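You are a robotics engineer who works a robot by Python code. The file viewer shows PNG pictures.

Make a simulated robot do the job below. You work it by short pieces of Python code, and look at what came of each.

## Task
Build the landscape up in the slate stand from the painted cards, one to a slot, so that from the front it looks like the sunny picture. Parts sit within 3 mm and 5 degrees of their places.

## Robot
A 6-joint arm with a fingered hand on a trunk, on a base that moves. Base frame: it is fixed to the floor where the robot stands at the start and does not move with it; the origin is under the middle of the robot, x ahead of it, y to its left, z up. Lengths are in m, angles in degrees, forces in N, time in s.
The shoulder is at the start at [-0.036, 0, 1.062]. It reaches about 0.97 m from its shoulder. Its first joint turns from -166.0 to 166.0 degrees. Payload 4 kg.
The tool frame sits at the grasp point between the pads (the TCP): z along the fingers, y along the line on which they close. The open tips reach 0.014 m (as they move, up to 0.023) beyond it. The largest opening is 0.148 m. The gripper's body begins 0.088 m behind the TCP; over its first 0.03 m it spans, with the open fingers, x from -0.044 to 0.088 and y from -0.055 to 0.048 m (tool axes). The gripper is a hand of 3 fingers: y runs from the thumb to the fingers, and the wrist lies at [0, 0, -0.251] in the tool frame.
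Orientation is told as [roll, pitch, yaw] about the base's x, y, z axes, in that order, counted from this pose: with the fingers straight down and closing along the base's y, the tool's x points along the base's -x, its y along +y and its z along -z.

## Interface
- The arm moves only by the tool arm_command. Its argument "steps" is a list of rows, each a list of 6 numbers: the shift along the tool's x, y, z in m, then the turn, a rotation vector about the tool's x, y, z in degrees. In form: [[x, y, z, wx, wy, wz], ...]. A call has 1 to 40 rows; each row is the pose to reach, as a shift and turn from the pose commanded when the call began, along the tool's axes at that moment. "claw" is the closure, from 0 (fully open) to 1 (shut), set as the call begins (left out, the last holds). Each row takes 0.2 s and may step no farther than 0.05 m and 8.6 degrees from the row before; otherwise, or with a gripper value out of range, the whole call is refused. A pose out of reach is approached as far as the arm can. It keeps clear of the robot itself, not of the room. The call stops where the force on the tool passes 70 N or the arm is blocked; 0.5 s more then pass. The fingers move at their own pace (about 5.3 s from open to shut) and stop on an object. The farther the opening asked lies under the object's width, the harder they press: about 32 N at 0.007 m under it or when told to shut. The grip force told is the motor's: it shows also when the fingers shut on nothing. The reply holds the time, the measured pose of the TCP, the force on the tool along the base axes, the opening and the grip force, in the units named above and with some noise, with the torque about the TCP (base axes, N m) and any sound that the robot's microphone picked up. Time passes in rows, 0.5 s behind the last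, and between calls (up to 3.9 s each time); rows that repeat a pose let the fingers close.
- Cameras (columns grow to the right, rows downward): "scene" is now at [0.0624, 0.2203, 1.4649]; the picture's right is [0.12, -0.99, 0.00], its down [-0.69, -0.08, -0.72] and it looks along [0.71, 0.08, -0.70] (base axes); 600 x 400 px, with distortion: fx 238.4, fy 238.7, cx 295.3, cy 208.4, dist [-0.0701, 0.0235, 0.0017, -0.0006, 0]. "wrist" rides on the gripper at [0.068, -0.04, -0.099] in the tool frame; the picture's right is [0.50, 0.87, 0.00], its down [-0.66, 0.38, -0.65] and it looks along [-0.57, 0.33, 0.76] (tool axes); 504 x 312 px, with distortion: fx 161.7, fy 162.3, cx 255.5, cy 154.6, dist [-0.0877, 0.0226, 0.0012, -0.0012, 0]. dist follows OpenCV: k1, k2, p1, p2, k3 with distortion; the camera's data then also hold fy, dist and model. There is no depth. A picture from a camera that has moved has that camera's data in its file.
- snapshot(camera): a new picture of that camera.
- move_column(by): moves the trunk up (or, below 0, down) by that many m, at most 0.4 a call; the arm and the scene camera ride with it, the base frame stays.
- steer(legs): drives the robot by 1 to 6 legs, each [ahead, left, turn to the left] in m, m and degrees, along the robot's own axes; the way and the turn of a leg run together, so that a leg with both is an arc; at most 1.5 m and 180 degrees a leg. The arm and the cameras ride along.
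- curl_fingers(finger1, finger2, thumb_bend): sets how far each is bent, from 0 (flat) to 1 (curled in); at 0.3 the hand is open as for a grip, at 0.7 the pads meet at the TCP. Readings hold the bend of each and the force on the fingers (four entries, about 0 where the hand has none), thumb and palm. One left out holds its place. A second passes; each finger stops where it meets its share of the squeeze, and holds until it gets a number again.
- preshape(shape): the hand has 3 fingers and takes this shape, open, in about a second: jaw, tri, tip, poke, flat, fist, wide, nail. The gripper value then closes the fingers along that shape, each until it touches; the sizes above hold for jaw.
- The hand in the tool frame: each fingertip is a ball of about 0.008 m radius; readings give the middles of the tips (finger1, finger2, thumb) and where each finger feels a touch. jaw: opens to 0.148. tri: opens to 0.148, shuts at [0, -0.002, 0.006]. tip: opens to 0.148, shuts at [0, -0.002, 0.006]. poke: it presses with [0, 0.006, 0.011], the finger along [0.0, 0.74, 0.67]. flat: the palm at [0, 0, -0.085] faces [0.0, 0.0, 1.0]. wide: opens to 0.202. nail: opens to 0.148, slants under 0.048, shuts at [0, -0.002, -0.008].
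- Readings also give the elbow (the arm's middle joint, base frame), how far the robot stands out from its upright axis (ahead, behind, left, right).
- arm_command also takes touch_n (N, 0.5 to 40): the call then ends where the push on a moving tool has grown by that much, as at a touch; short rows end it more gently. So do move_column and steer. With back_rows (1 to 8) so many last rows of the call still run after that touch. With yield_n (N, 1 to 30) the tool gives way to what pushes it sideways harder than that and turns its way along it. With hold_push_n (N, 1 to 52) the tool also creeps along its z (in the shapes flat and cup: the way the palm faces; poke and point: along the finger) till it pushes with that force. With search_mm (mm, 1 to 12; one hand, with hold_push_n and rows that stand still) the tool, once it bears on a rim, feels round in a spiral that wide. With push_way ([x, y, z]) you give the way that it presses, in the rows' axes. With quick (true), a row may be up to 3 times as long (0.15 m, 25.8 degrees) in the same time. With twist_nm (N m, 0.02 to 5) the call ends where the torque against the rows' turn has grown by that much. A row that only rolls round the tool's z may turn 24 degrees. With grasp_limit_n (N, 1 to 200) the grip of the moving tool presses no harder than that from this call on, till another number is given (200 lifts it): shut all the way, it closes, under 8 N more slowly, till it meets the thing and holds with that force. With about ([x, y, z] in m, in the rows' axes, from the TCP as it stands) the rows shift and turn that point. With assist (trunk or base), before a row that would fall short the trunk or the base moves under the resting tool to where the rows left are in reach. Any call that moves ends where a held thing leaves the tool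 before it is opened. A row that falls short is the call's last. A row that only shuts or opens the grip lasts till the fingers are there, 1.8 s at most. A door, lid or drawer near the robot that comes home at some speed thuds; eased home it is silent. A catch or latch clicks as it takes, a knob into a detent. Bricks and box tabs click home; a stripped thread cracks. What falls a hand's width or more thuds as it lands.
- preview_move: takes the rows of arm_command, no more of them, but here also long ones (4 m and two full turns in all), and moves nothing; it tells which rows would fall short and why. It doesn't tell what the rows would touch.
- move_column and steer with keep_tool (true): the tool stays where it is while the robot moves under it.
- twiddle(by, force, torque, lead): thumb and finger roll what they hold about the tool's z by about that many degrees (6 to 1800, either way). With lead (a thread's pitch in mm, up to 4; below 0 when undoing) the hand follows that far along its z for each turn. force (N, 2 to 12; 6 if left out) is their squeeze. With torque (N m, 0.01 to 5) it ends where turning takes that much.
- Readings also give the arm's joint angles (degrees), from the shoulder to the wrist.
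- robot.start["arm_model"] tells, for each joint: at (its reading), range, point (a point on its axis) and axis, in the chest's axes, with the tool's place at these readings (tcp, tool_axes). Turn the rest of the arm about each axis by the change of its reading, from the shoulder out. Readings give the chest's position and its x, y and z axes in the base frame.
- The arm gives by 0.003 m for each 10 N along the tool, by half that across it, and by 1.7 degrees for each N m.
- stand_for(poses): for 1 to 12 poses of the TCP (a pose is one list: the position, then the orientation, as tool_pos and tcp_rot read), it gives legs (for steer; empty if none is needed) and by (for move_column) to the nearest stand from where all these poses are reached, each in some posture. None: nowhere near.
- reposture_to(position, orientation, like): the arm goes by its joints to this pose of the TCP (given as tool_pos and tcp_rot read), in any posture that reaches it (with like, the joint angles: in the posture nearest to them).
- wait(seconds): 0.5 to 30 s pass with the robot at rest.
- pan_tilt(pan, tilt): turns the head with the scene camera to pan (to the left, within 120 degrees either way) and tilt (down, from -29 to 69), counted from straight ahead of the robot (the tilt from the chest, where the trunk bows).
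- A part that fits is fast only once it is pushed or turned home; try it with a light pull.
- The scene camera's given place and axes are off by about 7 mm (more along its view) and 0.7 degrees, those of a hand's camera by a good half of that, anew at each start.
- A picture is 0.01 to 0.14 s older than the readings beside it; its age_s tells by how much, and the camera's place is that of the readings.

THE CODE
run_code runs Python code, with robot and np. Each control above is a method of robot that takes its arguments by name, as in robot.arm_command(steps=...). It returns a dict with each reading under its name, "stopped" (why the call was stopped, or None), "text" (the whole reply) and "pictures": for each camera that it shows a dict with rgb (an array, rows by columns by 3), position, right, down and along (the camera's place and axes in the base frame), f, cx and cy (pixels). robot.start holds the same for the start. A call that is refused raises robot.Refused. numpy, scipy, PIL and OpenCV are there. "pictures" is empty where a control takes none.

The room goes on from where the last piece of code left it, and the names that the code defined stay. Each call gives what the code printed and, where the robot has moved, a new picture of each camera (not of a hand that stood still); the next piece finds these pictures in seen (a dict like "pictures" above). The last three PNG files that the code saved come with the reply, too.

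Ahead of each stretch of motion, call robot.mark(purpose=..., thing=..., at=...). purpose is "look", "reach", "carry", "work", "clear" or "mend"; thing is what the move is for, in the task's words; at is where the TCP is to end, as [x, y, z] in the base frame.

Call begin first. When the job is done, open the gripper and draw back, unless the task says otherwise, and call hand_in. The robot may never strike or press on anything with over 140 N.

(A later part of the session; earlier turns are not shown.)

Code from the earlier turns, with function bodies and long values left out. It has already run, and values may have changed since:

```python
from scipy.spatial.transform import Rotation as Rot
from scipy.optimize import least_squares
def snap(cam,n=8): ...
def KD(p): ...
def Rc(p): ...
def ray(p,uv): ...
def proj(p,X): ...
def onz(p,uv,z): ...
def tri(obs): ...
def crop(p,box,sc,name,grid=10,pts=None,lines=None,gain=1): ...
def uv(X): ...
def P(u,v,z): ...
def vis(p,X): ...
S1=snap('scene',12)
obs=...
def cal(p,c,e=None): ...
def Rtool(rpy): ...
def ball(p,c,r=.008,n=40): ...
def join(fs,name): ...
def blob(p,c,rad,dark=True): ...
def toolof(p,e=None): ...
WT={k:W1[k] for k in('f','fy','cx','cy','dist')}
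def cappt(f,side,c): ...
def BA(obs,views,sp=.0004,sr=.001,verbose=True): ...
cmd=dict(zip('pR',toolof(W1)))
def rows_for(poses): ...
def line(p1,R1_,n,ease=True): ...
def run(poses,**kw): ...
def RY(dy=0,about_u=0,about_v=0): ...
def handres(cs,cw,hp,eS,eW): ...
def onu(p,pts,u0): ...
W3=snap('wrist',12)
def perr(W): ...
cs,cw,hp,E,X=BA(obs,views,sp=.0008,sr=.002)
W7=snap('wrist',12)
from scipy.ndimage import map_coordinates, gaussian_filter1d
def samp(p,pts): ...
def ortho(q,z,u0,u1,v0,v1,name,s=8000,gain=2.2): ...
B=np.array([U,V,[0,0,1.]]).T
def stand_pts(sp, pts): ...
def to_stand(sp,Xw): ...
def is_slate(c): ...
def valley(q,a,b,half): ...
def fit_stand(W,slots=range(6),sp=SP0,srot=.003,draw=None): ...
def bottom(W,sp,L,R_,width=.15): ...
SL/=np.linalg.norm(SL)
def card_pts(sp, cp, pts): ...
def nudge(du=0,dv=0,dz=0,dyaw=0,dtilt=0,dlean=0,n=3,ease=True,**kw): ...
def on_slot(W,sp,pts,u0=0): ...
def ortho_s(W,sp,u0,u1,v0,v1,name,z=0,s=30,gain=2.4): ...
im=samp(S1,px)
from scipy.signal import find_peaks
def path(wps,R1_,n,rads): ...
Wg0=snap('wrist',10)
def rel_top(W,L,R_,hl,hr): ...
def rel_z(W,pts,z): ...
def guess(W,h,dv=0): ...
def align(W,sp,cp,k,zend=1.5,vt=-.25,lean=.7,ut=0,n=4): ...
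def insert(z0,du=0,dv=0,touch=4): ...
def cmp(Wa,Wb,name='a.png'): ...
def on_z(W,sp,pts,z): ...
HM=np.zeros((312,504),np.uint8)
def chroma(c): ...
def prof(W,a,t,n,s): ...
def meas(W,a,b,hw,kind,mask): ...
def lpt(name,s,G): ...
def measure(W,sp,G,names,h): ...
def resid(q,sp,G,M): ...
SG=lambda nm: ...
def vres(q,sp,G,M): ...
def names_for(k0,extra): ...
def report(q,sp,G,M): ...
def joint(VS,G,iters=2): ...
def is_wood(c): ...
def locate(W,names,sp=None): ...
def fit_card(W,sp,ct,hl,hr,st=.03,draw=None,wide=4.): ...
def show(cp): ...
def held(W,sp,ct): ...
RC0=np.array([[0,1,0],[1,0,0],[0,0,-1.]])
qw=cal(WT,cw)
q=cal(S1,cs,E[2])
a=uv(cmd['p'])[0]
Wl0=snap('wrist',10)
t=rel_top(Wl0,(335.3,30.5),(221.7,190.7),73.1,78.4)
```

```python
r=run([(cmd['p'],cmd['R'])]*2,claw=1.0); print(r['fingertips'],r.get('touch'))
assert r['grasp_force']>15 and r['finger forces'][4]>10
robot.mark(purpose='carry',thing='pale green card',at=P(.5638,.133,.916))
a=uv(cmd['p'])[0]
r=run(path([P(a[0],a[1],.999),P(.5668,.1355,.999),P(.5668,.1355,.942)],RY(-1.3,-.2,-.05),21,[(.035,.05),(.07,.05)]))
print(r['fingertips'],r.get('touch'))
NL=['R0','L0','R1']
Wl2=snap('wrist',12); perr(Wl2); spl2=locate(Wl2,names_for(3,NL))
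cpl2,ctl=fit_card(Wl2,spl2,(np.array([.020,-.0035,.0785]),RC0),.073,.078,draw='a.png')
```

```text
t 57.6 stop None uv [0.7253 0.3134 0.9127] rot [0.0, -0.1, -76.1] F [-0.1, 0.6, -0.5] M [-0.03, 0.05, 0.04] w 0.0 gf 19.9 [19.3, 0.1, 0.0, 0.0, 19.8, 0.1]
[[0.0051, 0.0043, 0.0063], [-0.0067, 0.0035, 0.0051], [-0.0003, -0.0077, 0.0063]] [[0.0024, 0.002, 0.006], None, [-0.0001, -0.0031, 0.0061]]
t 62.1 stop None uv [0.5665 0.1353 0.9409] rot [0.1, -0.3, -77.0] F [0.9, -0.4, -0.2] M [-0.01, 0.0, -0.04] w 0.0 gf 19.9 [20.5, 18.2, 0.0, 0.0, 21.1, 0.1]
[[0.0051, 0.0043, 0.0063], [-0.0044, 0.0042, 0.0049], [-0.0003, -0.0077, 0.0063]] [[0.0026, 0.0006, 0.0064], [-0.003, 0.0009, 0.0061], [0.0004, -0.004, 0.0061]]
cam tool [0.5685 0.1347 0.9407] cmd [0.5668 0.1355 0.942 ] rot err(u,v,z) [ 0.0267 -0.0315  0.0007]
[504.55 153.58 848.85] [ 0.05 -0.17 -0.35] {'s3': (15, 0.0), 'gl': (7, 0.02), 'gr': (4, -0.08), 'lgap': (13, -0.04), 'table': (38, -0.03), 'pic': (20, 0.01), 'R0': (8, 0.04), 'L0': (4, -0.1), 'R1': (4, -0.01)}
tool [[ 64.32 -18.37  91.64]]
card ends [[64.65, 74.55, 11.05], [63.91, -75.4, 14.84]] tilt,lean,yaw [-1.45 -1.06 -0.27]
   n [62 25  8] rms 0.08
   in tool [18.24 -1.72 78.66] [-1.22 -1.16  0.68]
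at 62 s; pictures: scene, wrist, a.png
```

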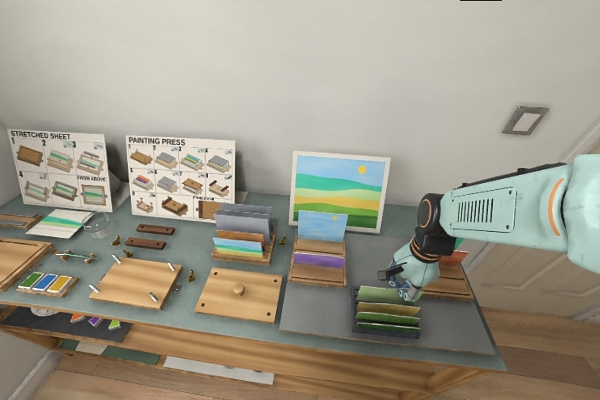

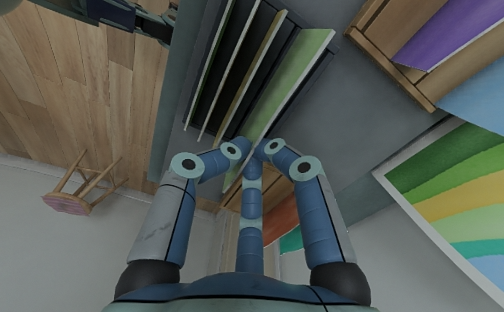

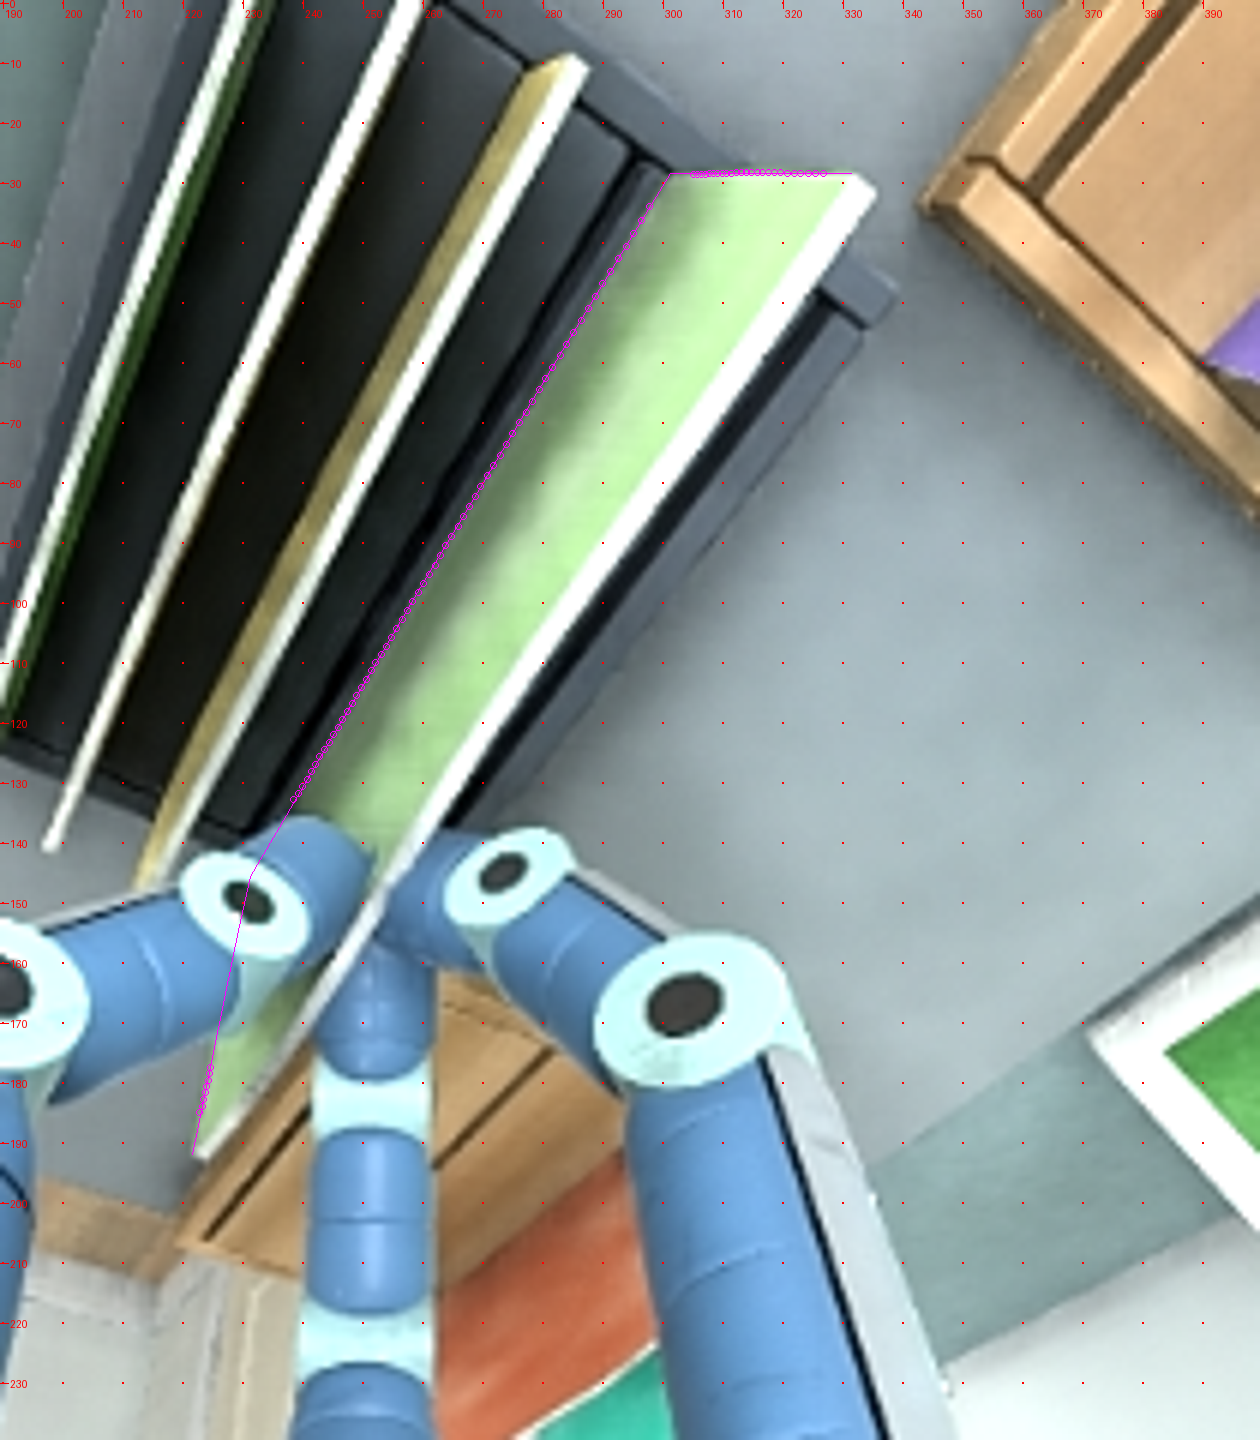

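```python
r=align(Wl2,spl2,cpl2,3,zend=2.2,ut=0)
Wl3=snap('wrist',12); perr(Wl3); spl3=locate(Wl3,names_for(4,NL)); held(Wl3,spl3,ctl); cpl3,ctl3=fit_card(Wl3,spl3,ctl,.073,.078)
ortho_s(Wl3,spl3,48,76,-60,84,'a.png',s=12,gain=3.5); cmp(Wl2,Wl3,'b.png')
```

```text
move mm [ -3.1727  -1.8179 -11.2002] deg [1.45   0.7427 0.2674]
t 63.1 stop None uv [0.564  0.133  0.9301] rot [-0.6, 1.1, -76.9] F [0.0, 0.3, -0.4] M [-0.03, 0.04, 0.0] w 0.0 gf 20.7 [21.3, 0.0, 0.1, 0.0, 22.0, 0.0]
cam tool [0.5647 0.1323 0.9307] cmd [0.5636 0.1337 0.9308] rot err(u,v,z) [ 0.0171 -0.0859 -0.2619]
[503.18 153.11 850.16] [ 0.1  -0.08 -0.33] {'s5': (33, 0.0), 'gl': (11, 0.0), 'gr': (4, -0.03), 'lgap': (13, 0.02), 'table': (40, -0.06), 'pic': (20, -0.0), 'R0': (7, 0.09), 'L0': (4, 0.01), 'R1': (5, 0.0)}
tool [[ 61.72 -20.35  80.49]]
card ends [[61.24, 74.5, 2.17], [60.48, -75.5, 2.34]] tilt,lean,yaw [-0.07 -0.46 -0.29]
card ends [[60.01, 74.43, 2.47], [61.3, -75.57, 2.06]] tilt,lean,yaw [ 0.16 -0.71  0.49]
   n [61 25  8] rms 0.08
   in tool [18.14 -1.93 78.66] [-0.99 -1.41  1.46]
at 63 s; pictures: scene, wrist, a.png, b.png
```

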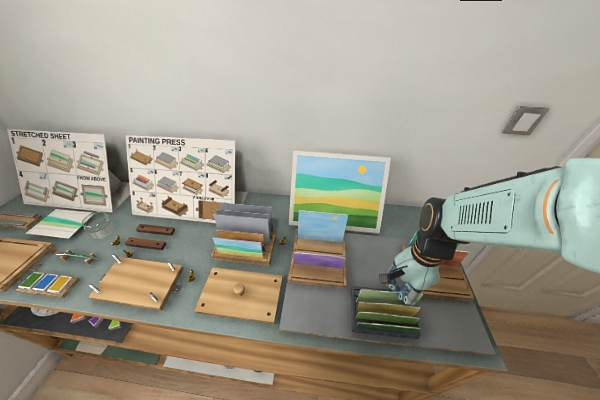

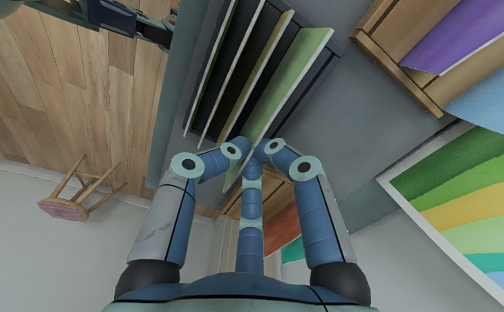

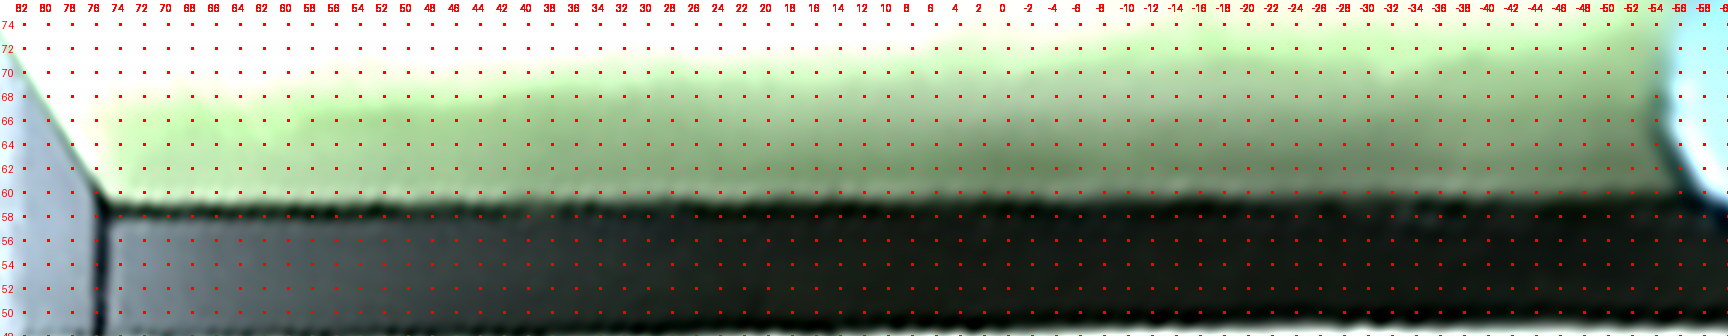

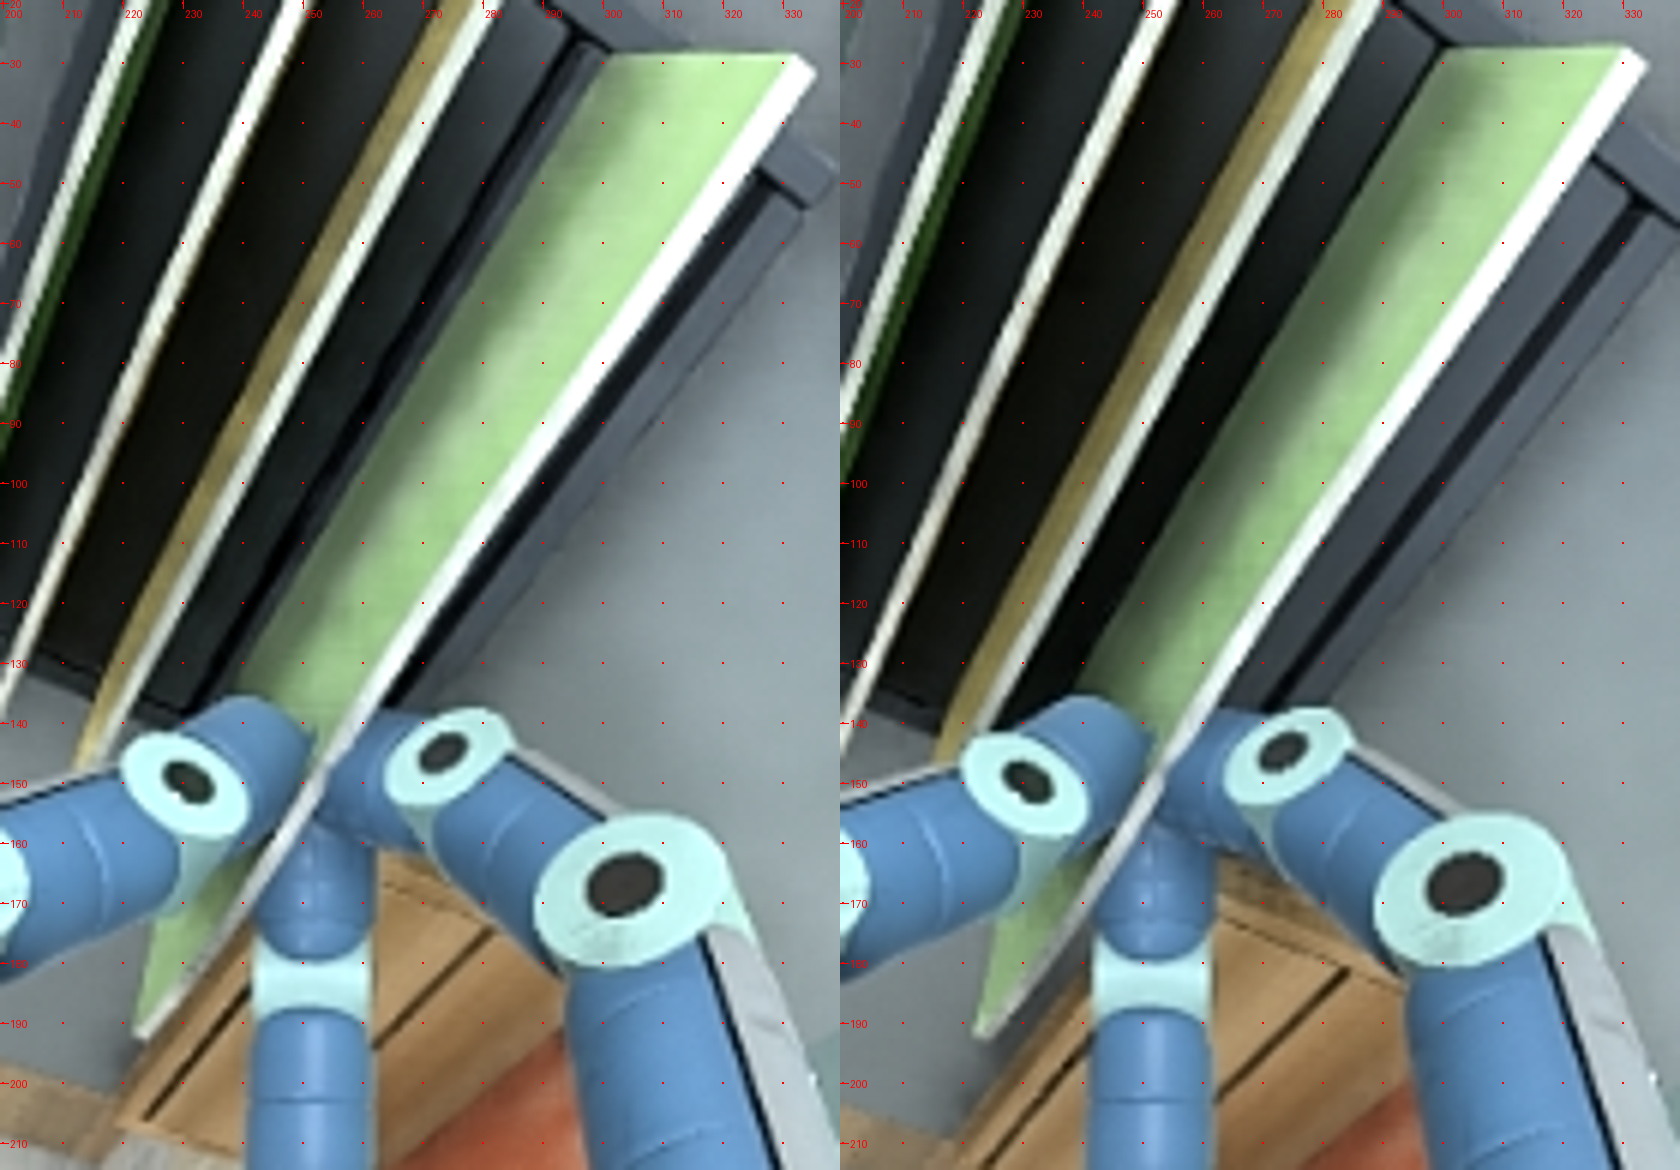

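```python
r=robot.wait(seconds=0.7); print(r['fingertips'],r['finger forces'],r.get('touch'),r['tcp_rot'])
Wl4=snap('wrist',12); perr(Wl4); spl4=locate(Wl4,names_for(4,NL)); cpl4,ctl4=fit_card(Wl4,spl4,ctl3,.073,.078)
```

```text
[[0.0051, 0.0043, 0.0063], [-0.0044, 0.0042, 0.0049], [-0.0003, -0.0077, 0.0063]] [21.3, 0.0, 0.0, 0.0, 22.0, 0.0] [[0.003, 0.001, 0.0058], None, [0.0, -0.0042, 0.0055]] [-0.7, 1.1, -76.9]
cam tool [0.5646 0.1322 0.9307] cmd [0.5636 0.1337 0.9308] rot err(u,v,z) [ 0.0132 -0.0764 -0.2648]
[503.2  153.09 850.09] [ 0.08 -0.08 -0.35] {'s5': (33, 0.01), 'gl': (12, 0.02), 'gr': (3, 0.05), 'lgap': (13, 0.03), 'table': (39, -0.01), 'pic': (20, -0.0), 'R0': (7, 0.1), 'L0': (4, 0.05), 'R1': (5, -0.01)}
tool [[ 61.67 -20.44  80.55]]
card ends [[59.93, 74.38, 2.54], [61.24, -75.61, 2.02]] tilt,lean,yaw [ 0.2  -0.69  0.5 ]
   n [61 25  8] rms 0.09
   in tool [18.16 -1.92 78.7 ] [-0.97 -1.4   1.46]
at 64 s; pictures: scene, wrist
```

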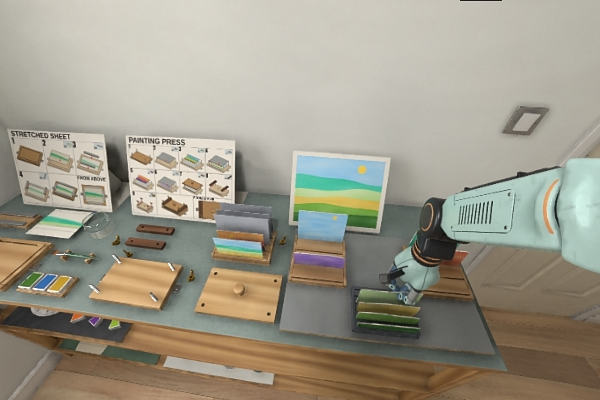

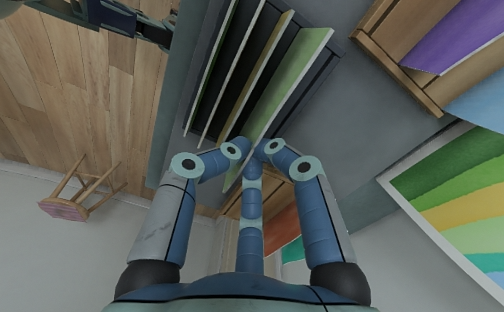

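```python
R_=Rot.from_rotvec(np.radians([0,0,-.80])).as_matrix()@cmd['R']; p_=cmd['p']+B@np.array([-.8,.35,-.6])/1000
r=run([(p_,R_)]*2)
Wl5=snap('wrist',12); perr(Wl5); spl5=locate(Wl5,names_for(4,NL)); cpl5,ctl5=fit_card(Wl5,spl5,ctl4,.073,.078)
```

```text
t 64.3 stop None uv [0.5646 0.1339 0.9312] rot [-0.6, 1.1, -77.5] F [-0.1, 0.3, -0.8] M [-0.01, 0.0, -0.01] w 0.0 gf 20.1 [21.4, 0.0, 0.0, 0.1, 22.0, 0.0]
cam tool [0.5637 0.1333 0.9312] cmd [0.5628 0.134  0.9302] rot err(u,v,z) [-0.0214  0.0386  0.0092]
[503.11 153.37 850.74] [ 0.03  0.04 -0.37] {'s5': (33, 0.0), 'gl': (13, 0.0), 'gr': (3, -0.01), 'lgap': (13, -0.06), 'table': (39, 0.02), 'pic': (20, 0.01), 'R0': (6, 0.05), 'L0': (4, 0.01), 'R1': (6, -0.07)}
tool [[ 60.66 -19.59  80.47]]
card ends [[59.76, 75.21, 2.4], [59.78, -74.79, 1.98]] tilt,lean,yaw [ 0.16 -0.73  0.01]
   n [61 25  8] rms 0.1
   in tool [18.11 -1.91 78.73] [-1.02 -1.42  1.47]
at 64 s; pictures: scene, wrist
```

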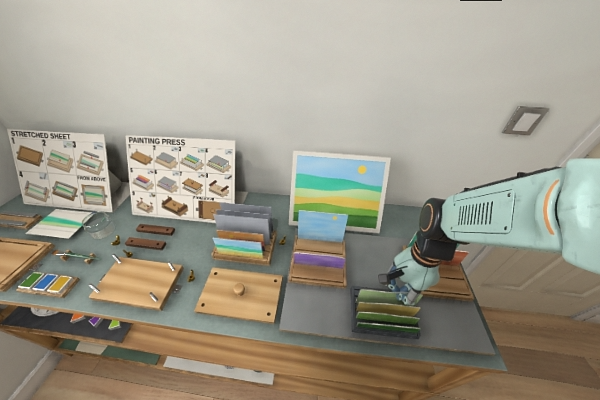

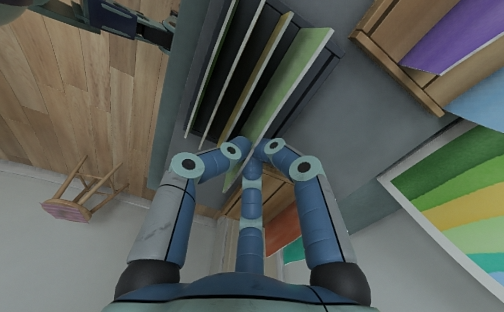

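```python
r=insert(1.7,du=.1,dv=-.4)
Wl6=snap('wrist',10); perr(Wl6); spl6=locate(Wl6,names_for(4,NL)); held(Wl6,spl6,ctl5); cmp(Wl5,Wl6)
```

```text
t 67.1 stop stopped in row 10: the force on the tool changed by as much as was asked; the commanded pose now lies on the row's line, as far along as the tool got uv [0.5632 0.1336 0.9167] rot [-0.6, 1.1, -77.5] F [1.2, 0.0, 0.9] M [-0.01, 0.0, -0.02] w 0.0 gf 19.6 [21.7, 18.3, 0.0, 0.0, 22.1, 0.0]
cam tool [0.5642 0.1336 0.9168] cmd [0.5629 0.1336 0.9172] rot err(u,v,z) [-0.0328  0.0682 -0.0443]
[503.47 154.36 850.17] [-0.02  0.04 -0.44] {'s5': (30, -0.01), 'gl': (12, -0.02), 'gr': (3, 0.27), 'lgap': (13, 0.07), 'table': (41, -0.01), 'pic': (20, 0.02), 'R0': (6, 0.12), 'L0': (4, -0.02), 'R1': (6, -0.03)}
tool [[ 60.8  -20.37  66.63]]
card ends [[59.84, 74.49, -11.37], [59.9, -75.5, -11.91]] tilt,lean,yaw [ 0.21 -0.7   0.02]
at 67 s; pictures: scene, wrist, a.png
```

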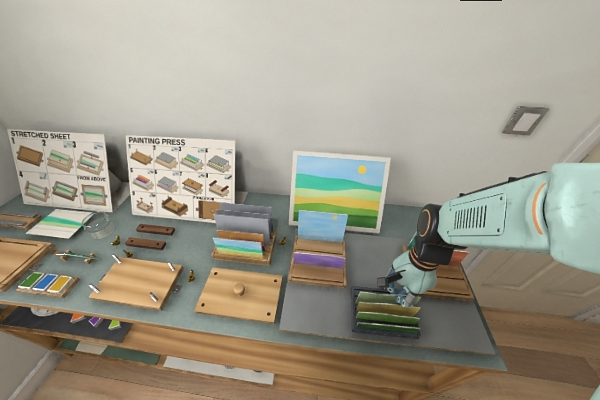

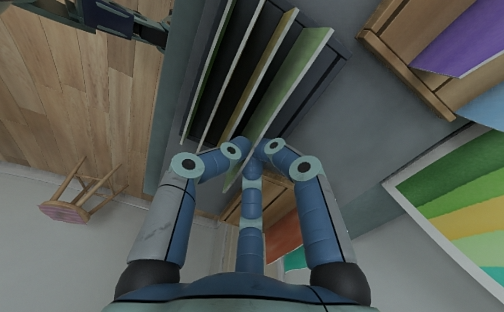

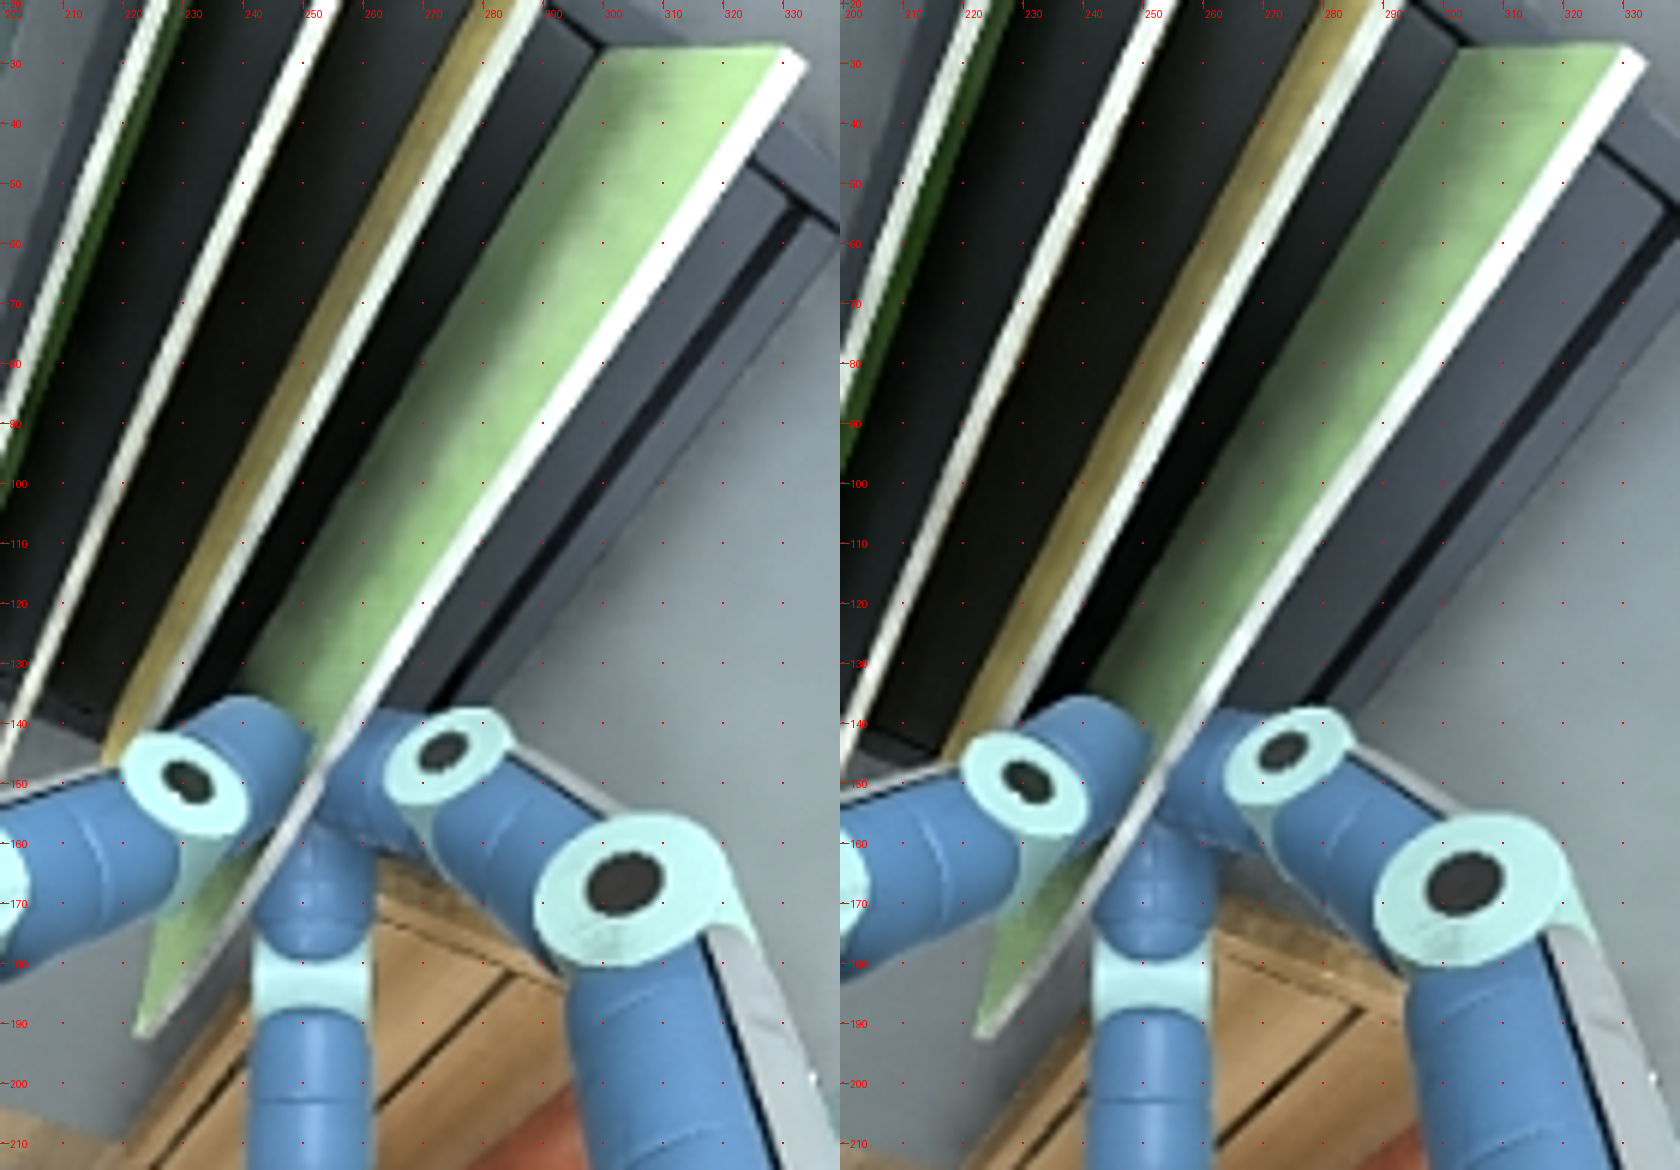

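```python
cmd['p'][2]=.9166
robot.mark(purpose='clear',thing='pale green card',at=P(.563,.1336,.94))
r=run([(cmd['p'],cmd['R'])],claw=.9)
robot.mark(purpose='reach',thing='teal card',at=P(.7742,-.0283,.929))
a=uv(cmd['p'])[0]
r=run(path([P(a[0],a[1],.98),P(.7742,-.0283,.98),P(.7742,-.0283,.929)],RY(-.3,-.2,-.05),18,[(.04,.07),(.07,.028)])[:18],claw=.81) if False else None
ps=path([P(a[0],a[1],.98),P(.7742,-.0283,.98),P(.7742,-.0283,.929)],RY(-.3,-.2,-.05),18,[(.04,.07),(.07,.028)])
r=run(ps,claw=.82)
Wt0=snap('wrist',10); St0=snap('scene',10); perr(Wt0)
crop(Wt0,(130,0,420,240),5,'a.png',gain=1.5); crop(St0,(335,255,450,350),10,'b.png',gain=1.4)
```

```text
t 68.3 stop None uv [0.5632 0.1336 0.9164] rot [-0.7, 1.1, -77.5] F [-0.5, 0.7, 0.7] M [0.0, -0.02, -0.01] w 0.0155 gf 0.0 [0.0, 0.0, 0.1, 0.0, 0.0, 0.1]
t 72.3 stop None uv [ 0.7753 -0.0294  0.9297] rot [0.3, 0.0, -76.0] F [0.1, 0.0, -0.1] M [0.02, -0.01, 0.01] w 0.0268 gf 0.0 [0.0, 0.0, 0.1, 0.0, 0.0, 0.0]
cam tool [ 0.7752 -0.0291  0.9297] cmd [ 0.7742 -0.0283  0.929 ] rot err(u,v,z) [ 0.2416 -0.1981  0.036 ]
at 72 s; pictures: scene, wrist, a.png, b.png
```

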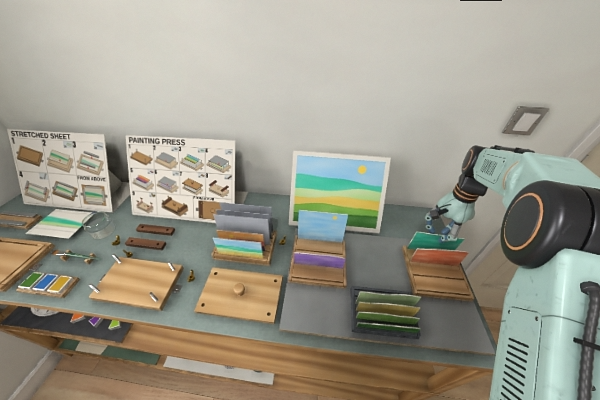

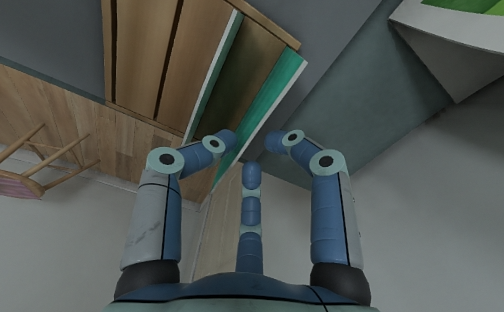

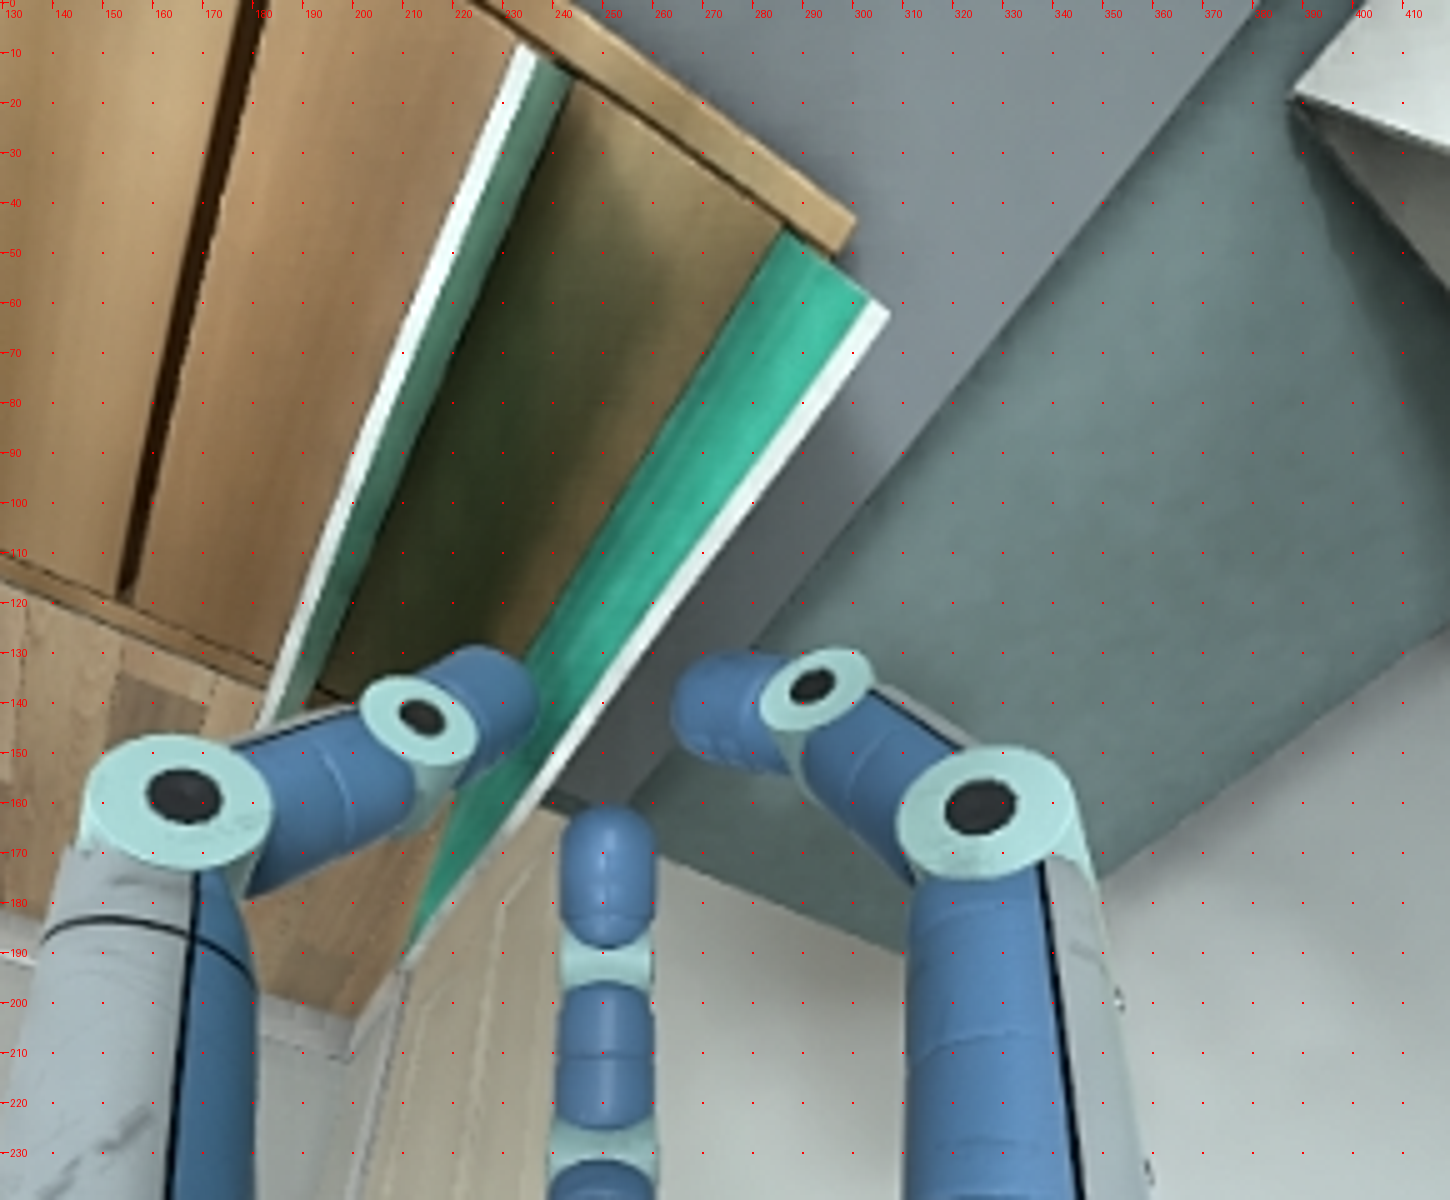

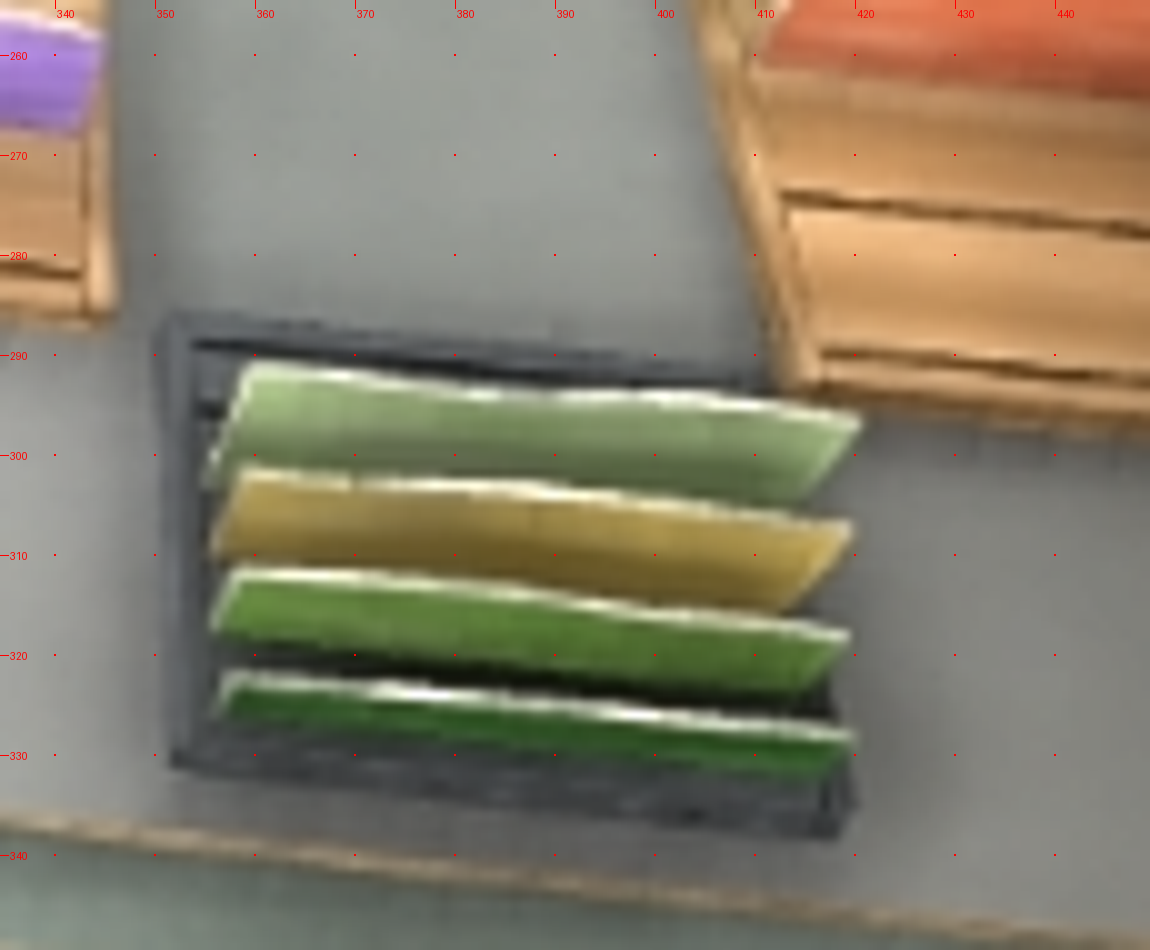

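```python
t=rel_top(Wt0,(305.5,60.7),(210.8,193),98.1,88.6); print(t)
print('slot front edges',rel_z(Wt0,[(286,44.5),(235,129)],t[0,2]-98.1+9), 'slot2',rel_z(Wt0,[(179.5,2),(154.3,118)],t[0,2]-98.1+9))
print('red top',rel_z(Wt0,[(235.5,9.5),(183,143)],t[0,2]-98.1+76))
q=cal(S1,cs,E[2]); print(uv(onu(q,[(416.8,248.2),(430,248.7),(445,249),(468,251.4)],.7215)))
```

```text
[[ -8.1532  75.2309   1.5827]
 [ -8.7858 -74.7678  -7.9173]]
slot front edges [[ -4.6737  75.8503 -87.5173]
 [ -5.7144 -36.7614 -87.5173]] slot2 [[-104.1172   56.5147  -87.5173]
 [-104.9263  -73.2642  -87.5173]]
red top [[-52.2124  75.6868 -20.5173]
 [-53.4569 -33.0385 -20.5173]]
[[ 0.7215  0.0453  0.9083]
 [ 0.7215  0.0075  0.9111]
 [ 0.7215 -0.0345  0.9156]
 [ 0.7215 -0.1026  0.9136]]
at 72 s; pictures: none, as the robot has not moved
```

```python
r=run([(cmd['p'],cmd['R'])]*3,claw=1.0); print(r['fingertips'],r.get('touch'))
assert r['grasp_force']>15 and r['finger forces'][4]>10 and np.linalg.norm(r['force'])<3
robot.mark(purpose='carry',thing='teal card',at=P(.5835,.153,.934))
a=uv(cmd['p'])[0]
r=run(path([P(a[0],a[1],1.027),P(.5865,.151,1.027),P(.5865,.151,.9595)],RY(-1.5,-.2,-.05),22,[(.035,.05),(.07,.055)]))
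print(r['fingertips'],r.get('touch'))
NT=['R0','L0','R1']
Wt2=snap('wrist',14); perr(Wt2); spt2=locate(Wt2,names_for(4,NT))
cpt2,ctt=fit_card(Wt2,spt2,(np.array([.0003,-.0035,.096]),RC0),.098,.0886,draw='a.png')
```

```text
t 74.3 stop None uv [ 0.7752 -0.0294  0.9297] rot [0.2, -0.1, -76.0] F [-0.7, 0.5, -0.2] M [0.0, -0.01, 0.02] w 0.0009 gf 19.4 [0.0, 19.6, 0.1, 0.0, 19.5, 0.0]
[[0.0054, 0.0041, 0.0045], [-0.005, 0.0046, 0.0045], [-0.0001, -0.0082, 0.006]] [None, [-0.0015, 0.0013, 0.0052], [0.0003, -0.0033, 0.0056]]
t 79.0 stop None uv [0.5881 0.1512 0.9588] rot [0.2, -0.3, -76.9] F [-0.6, -0.4, -0.6] M [0.0, -0.01, -0.01] w 0.0009 gf 19.8 [19.1, 20.8, 0.1, 0.0, 21.7, 0.0]
[[0.0052, 0.0043, 0.0059], [-0.0054, 0.0031, 0.0053], [-0.0001, -0.0082, 0.006]] [[0.0023, 0.0012, 0.0047], [-0.003, 0.0009, 0.0047], [-0.0001, -0.0041, 0.0056]]
cam tool [0.5869 0.1505 0.9596] cmd [0.5865 0.151  0.9595] rot err(u,v,z) [-0.1742 -0.1378  0.2313]
[503.09 153.48 850.39] [-0.02 -0.05 -0.37] {'s4': (14, 0.03), 'gl': (11, 0.05), 'gr': (5, -0.13), 'lgap': (13, -0.14), 'table': (40, -0.01), 'pic': (19, 0.0), 'L0': (5, 0.03)}
tool [[ 83.96  -2.46 109.12]]
card ends [[86.98, 74.13, 14.53], [80.97, -75.72, 11.8]] tilt,lean,yaw [ 1.01 -1.61 -2.31]
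   n [64 25  6] rms 0.08
   in tool [ 2.29 -1.76 95.97] [ 1.37 -1.45 -1.42]
at 79 s; pictures: scene, wrist, a.png
```

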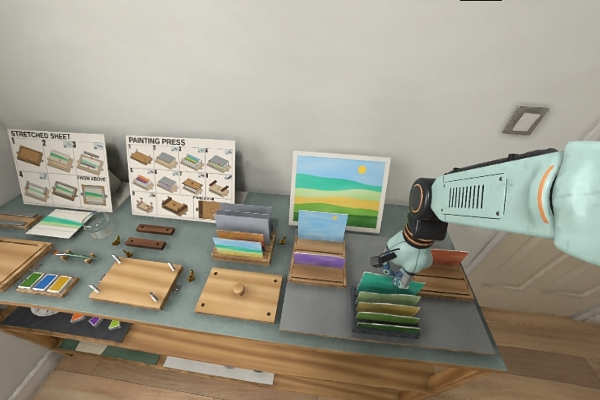

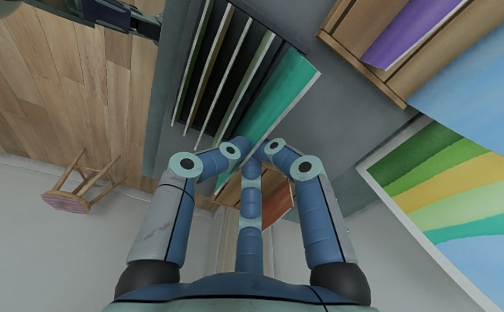

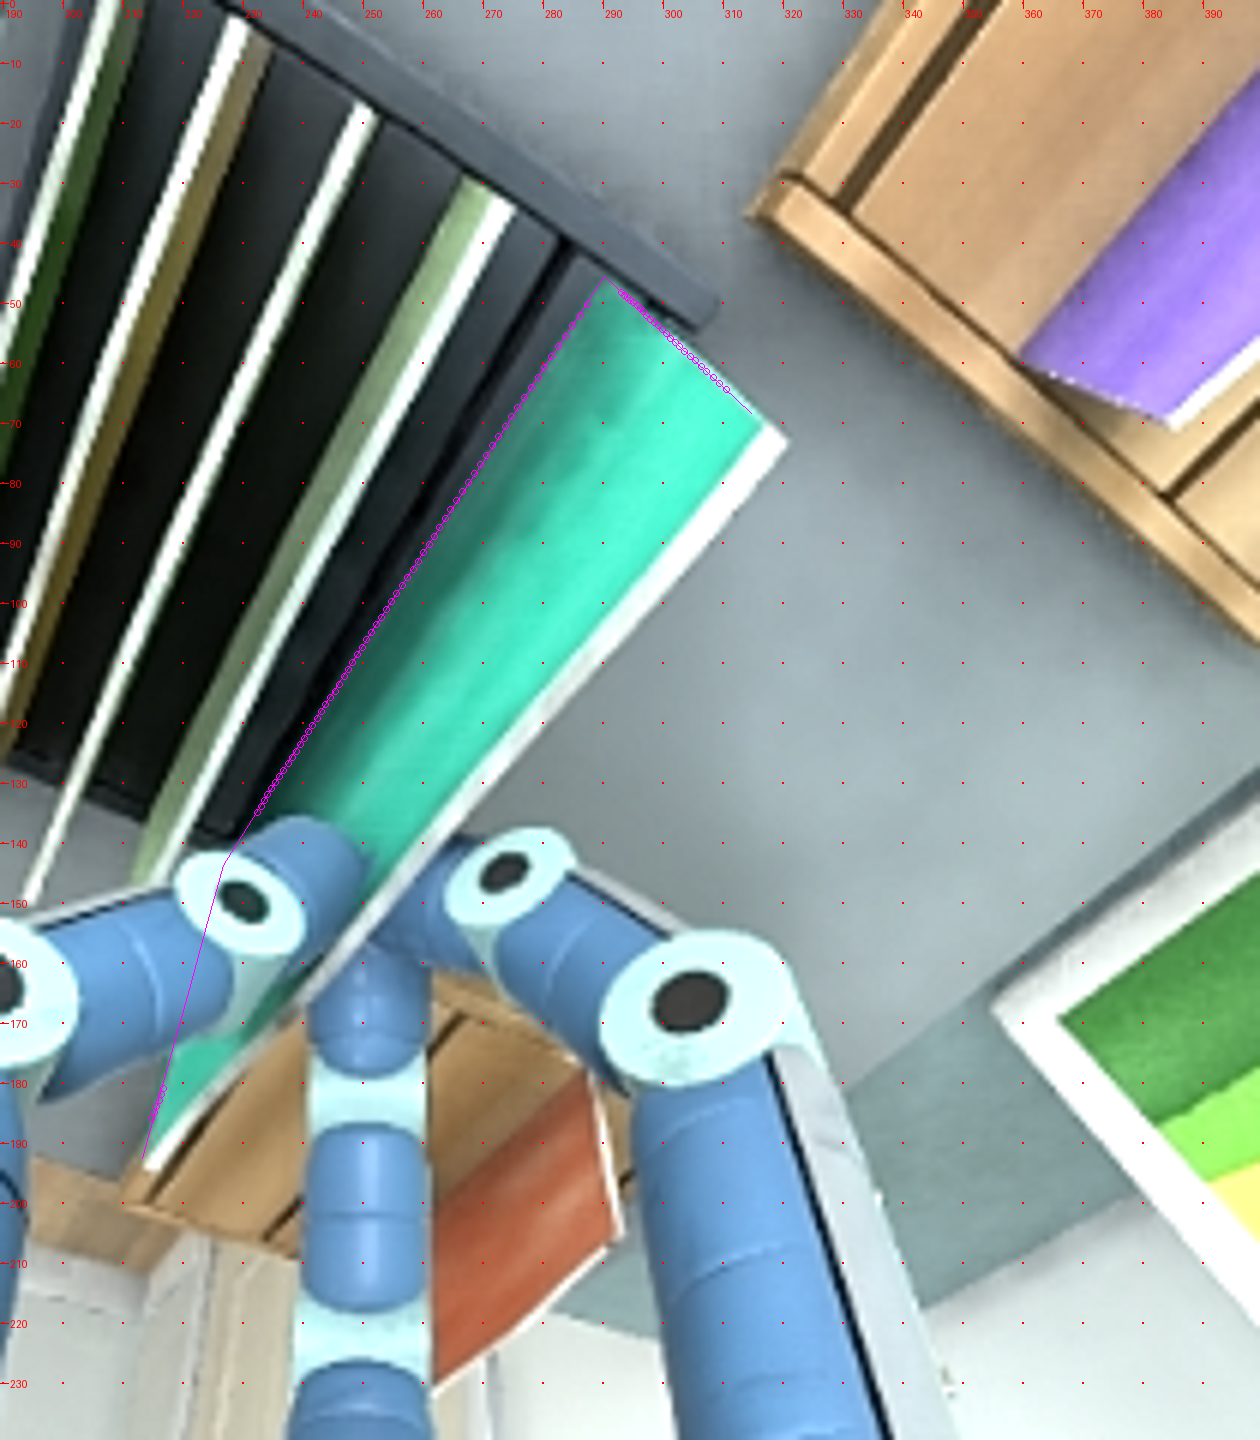

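```python
import inspect
def fit_card(W,sp,ct,hl,hr,st=.03,draw=None,wide=4.,tops=None,thr=.25,co_t=7):
    q=cal(W,cw); p,R=toolof(W); Rs=B@Rot.from_rotvec(sp[3:]).as_matrix()
    cp=np.r_[to_stand(sp,p+R@ct[0])[0],Rot.from_matrix(Rs.T@R@ct[1]).as_rotvec()]; c0=cp.copy()
    col=samp(W,proj(q,card_pts(sp,cp,[[0,v,hl*.45] for v in np.arange(.02,.07,.005)]))).mean(0); e=col-SL*(col@SL); e/=np.linalg.norm(e); cn=col/np.linalg.norm(col)
    segs=[([0,v,0],[0,1,0],[0,0,1],0) for v in np.arange(-.072,.0715,.002)]+[([0,.075,z],[0,0,1],[0,-1,0],1) for z in np.linspace(hl*.2,hl*.9,25)]+[([0,-.075,z],[0,0,1],[0,1,0],2) for z in np.arange(.003,hr-.008,.0015)]
    for it in range(5):
        M=[]; ext=wide if it<2 else 2.8
        for p_,t_,i_,k in segs:
            p_=np.array(p_); a,b,c=proj(q,card_pts(sp,cp,[p_,p_+.001*np.array(t_),p_+.001*np.array(i_)])); t=(b-a)/np.linalg.norm(b-a); n=np.array([-t[1],t[0]]); n*=np.sign(n@(c-a))
            if not(3<a[1]<300 and 3<a[0]<500) or HM[int(a[1]),int(a[0])]: continue
            s=np.arange(-ext,ext+.01,.1); pr=prof(W,a,t,n,s); g=pr@e; ci,co=pr[-5:].mean(0),pr[:5].mean(0)
            if ci@cn/np.linalg.norm(ci)<.985 or np.linalg.norm(co-SL*(co@SL))>co_t or g[-5:].mean()-g[:5].mean()<thr*(col@e): continue
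            m=(g[-5:].mean()+g[:5].mean())/2; j=np.where((g[:-1]<m)&(g[1:]>=m))[0]
            if len(j)==1: M.append((p_,a+n*np.interp(m,g[j[0]:j[0]+2],s[j[0]:j[0]+2]),n,k))
        Pm=np.array([m[0] for m in M]);px=np.array([m[1] for m in M]);N=np.array([m[2] for m in M]); ks=np.array([m[3] for m in M]); sg=np.array([.6,.8,.8])[ks]
        def f(c):
            res=[((proj(q,card_pts(sp,c[:6],Pm))-px)*N).sum(1)/sg,(c[:6]-c0)/[.005,.005,.002,st,.05,.05],c[6:]/.0008]
            if tops is not None: res.append((proj(q,card_pts(sp,c[:6],[[.0015,.075,hl+c[6]],[.0015,-.075,hr+c[7]]]))-tops).ravel()/.35)
            g=Rot.from_rotvec(c[3:6]).inv().apply(to_stand(sp,p+R@[0,-.0033,.005])[0]-c[:3]); res.append([g[0]/.0004])
            return np.concatenate(res)
        o=least_squares(f,np.r_[cp,0,0],loss='soft_l1',x_scale=.001); cp=o.x[:6]
    show(cp); print('   n',np.bincount(ks),'rms',[round(float((o.fun[:len(M)]*sg)[ks==k].std()),2) for k in np.unique(ks)],'other',o.fun[len(M)+6:].round(1))
    if draw: crop(W,(190,0,400,240),6,draw,gain=2,pts=px,lines=[proj(q,card_pts(sp,cp,[[0,.075,z] for z in np.linspace(hl,0,5)]+[[0,v,0] for v in np.linspace(.075,-.075,9)]+[[0,-.075,z] for z in np.linspace(0,hr,5)]))])
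    ct=(R.T@(stand_pts(sp,cp[:3])[0]-p),R.T@Rs@Rot.from_rotvec(cp[3:]).as_matrix()); print('   in tool',(ct[0]*1000).round(2),np.degrees(Rot.from_matrix(RC0.T@ct[1]).as_rotvec()).round(2))
    return cp,ct
tt=np.array([(318.9,71.6),(214.4,194.1)])
cpt2,ctt=fit_card(Wt2,spt2,ctt,.098,.0886,tops=tt)
def corners(W,name,pts=None):
    crop(W,(280,35,330,85),16,'t1.png',gain=1.3,grid=5,pts=pts);crop(W,(200,165,245,215),16,'t2.png',gain=1.5,grid=5,pts=pts);join(['t1.png','t2.png'],name)
corners(Wt2,'a.png',tt)
```

```text
card ends [[86.85, 74.01, 15.75], [80.44, -75.83, 13.26]] tilt,lean,yaw [ 0.93 -1.08 -2.46]
   n [63 25  6] rms [0.1, 0.1, 0.22] other [ 0.4 -0.2 -0.5  0.1  0.6  0.2  0.7]
   in tool [ 2.17 -2.08 94.62] [ 1.28 -0.92 -1.57]
at 79 s; pictures: a.png
```

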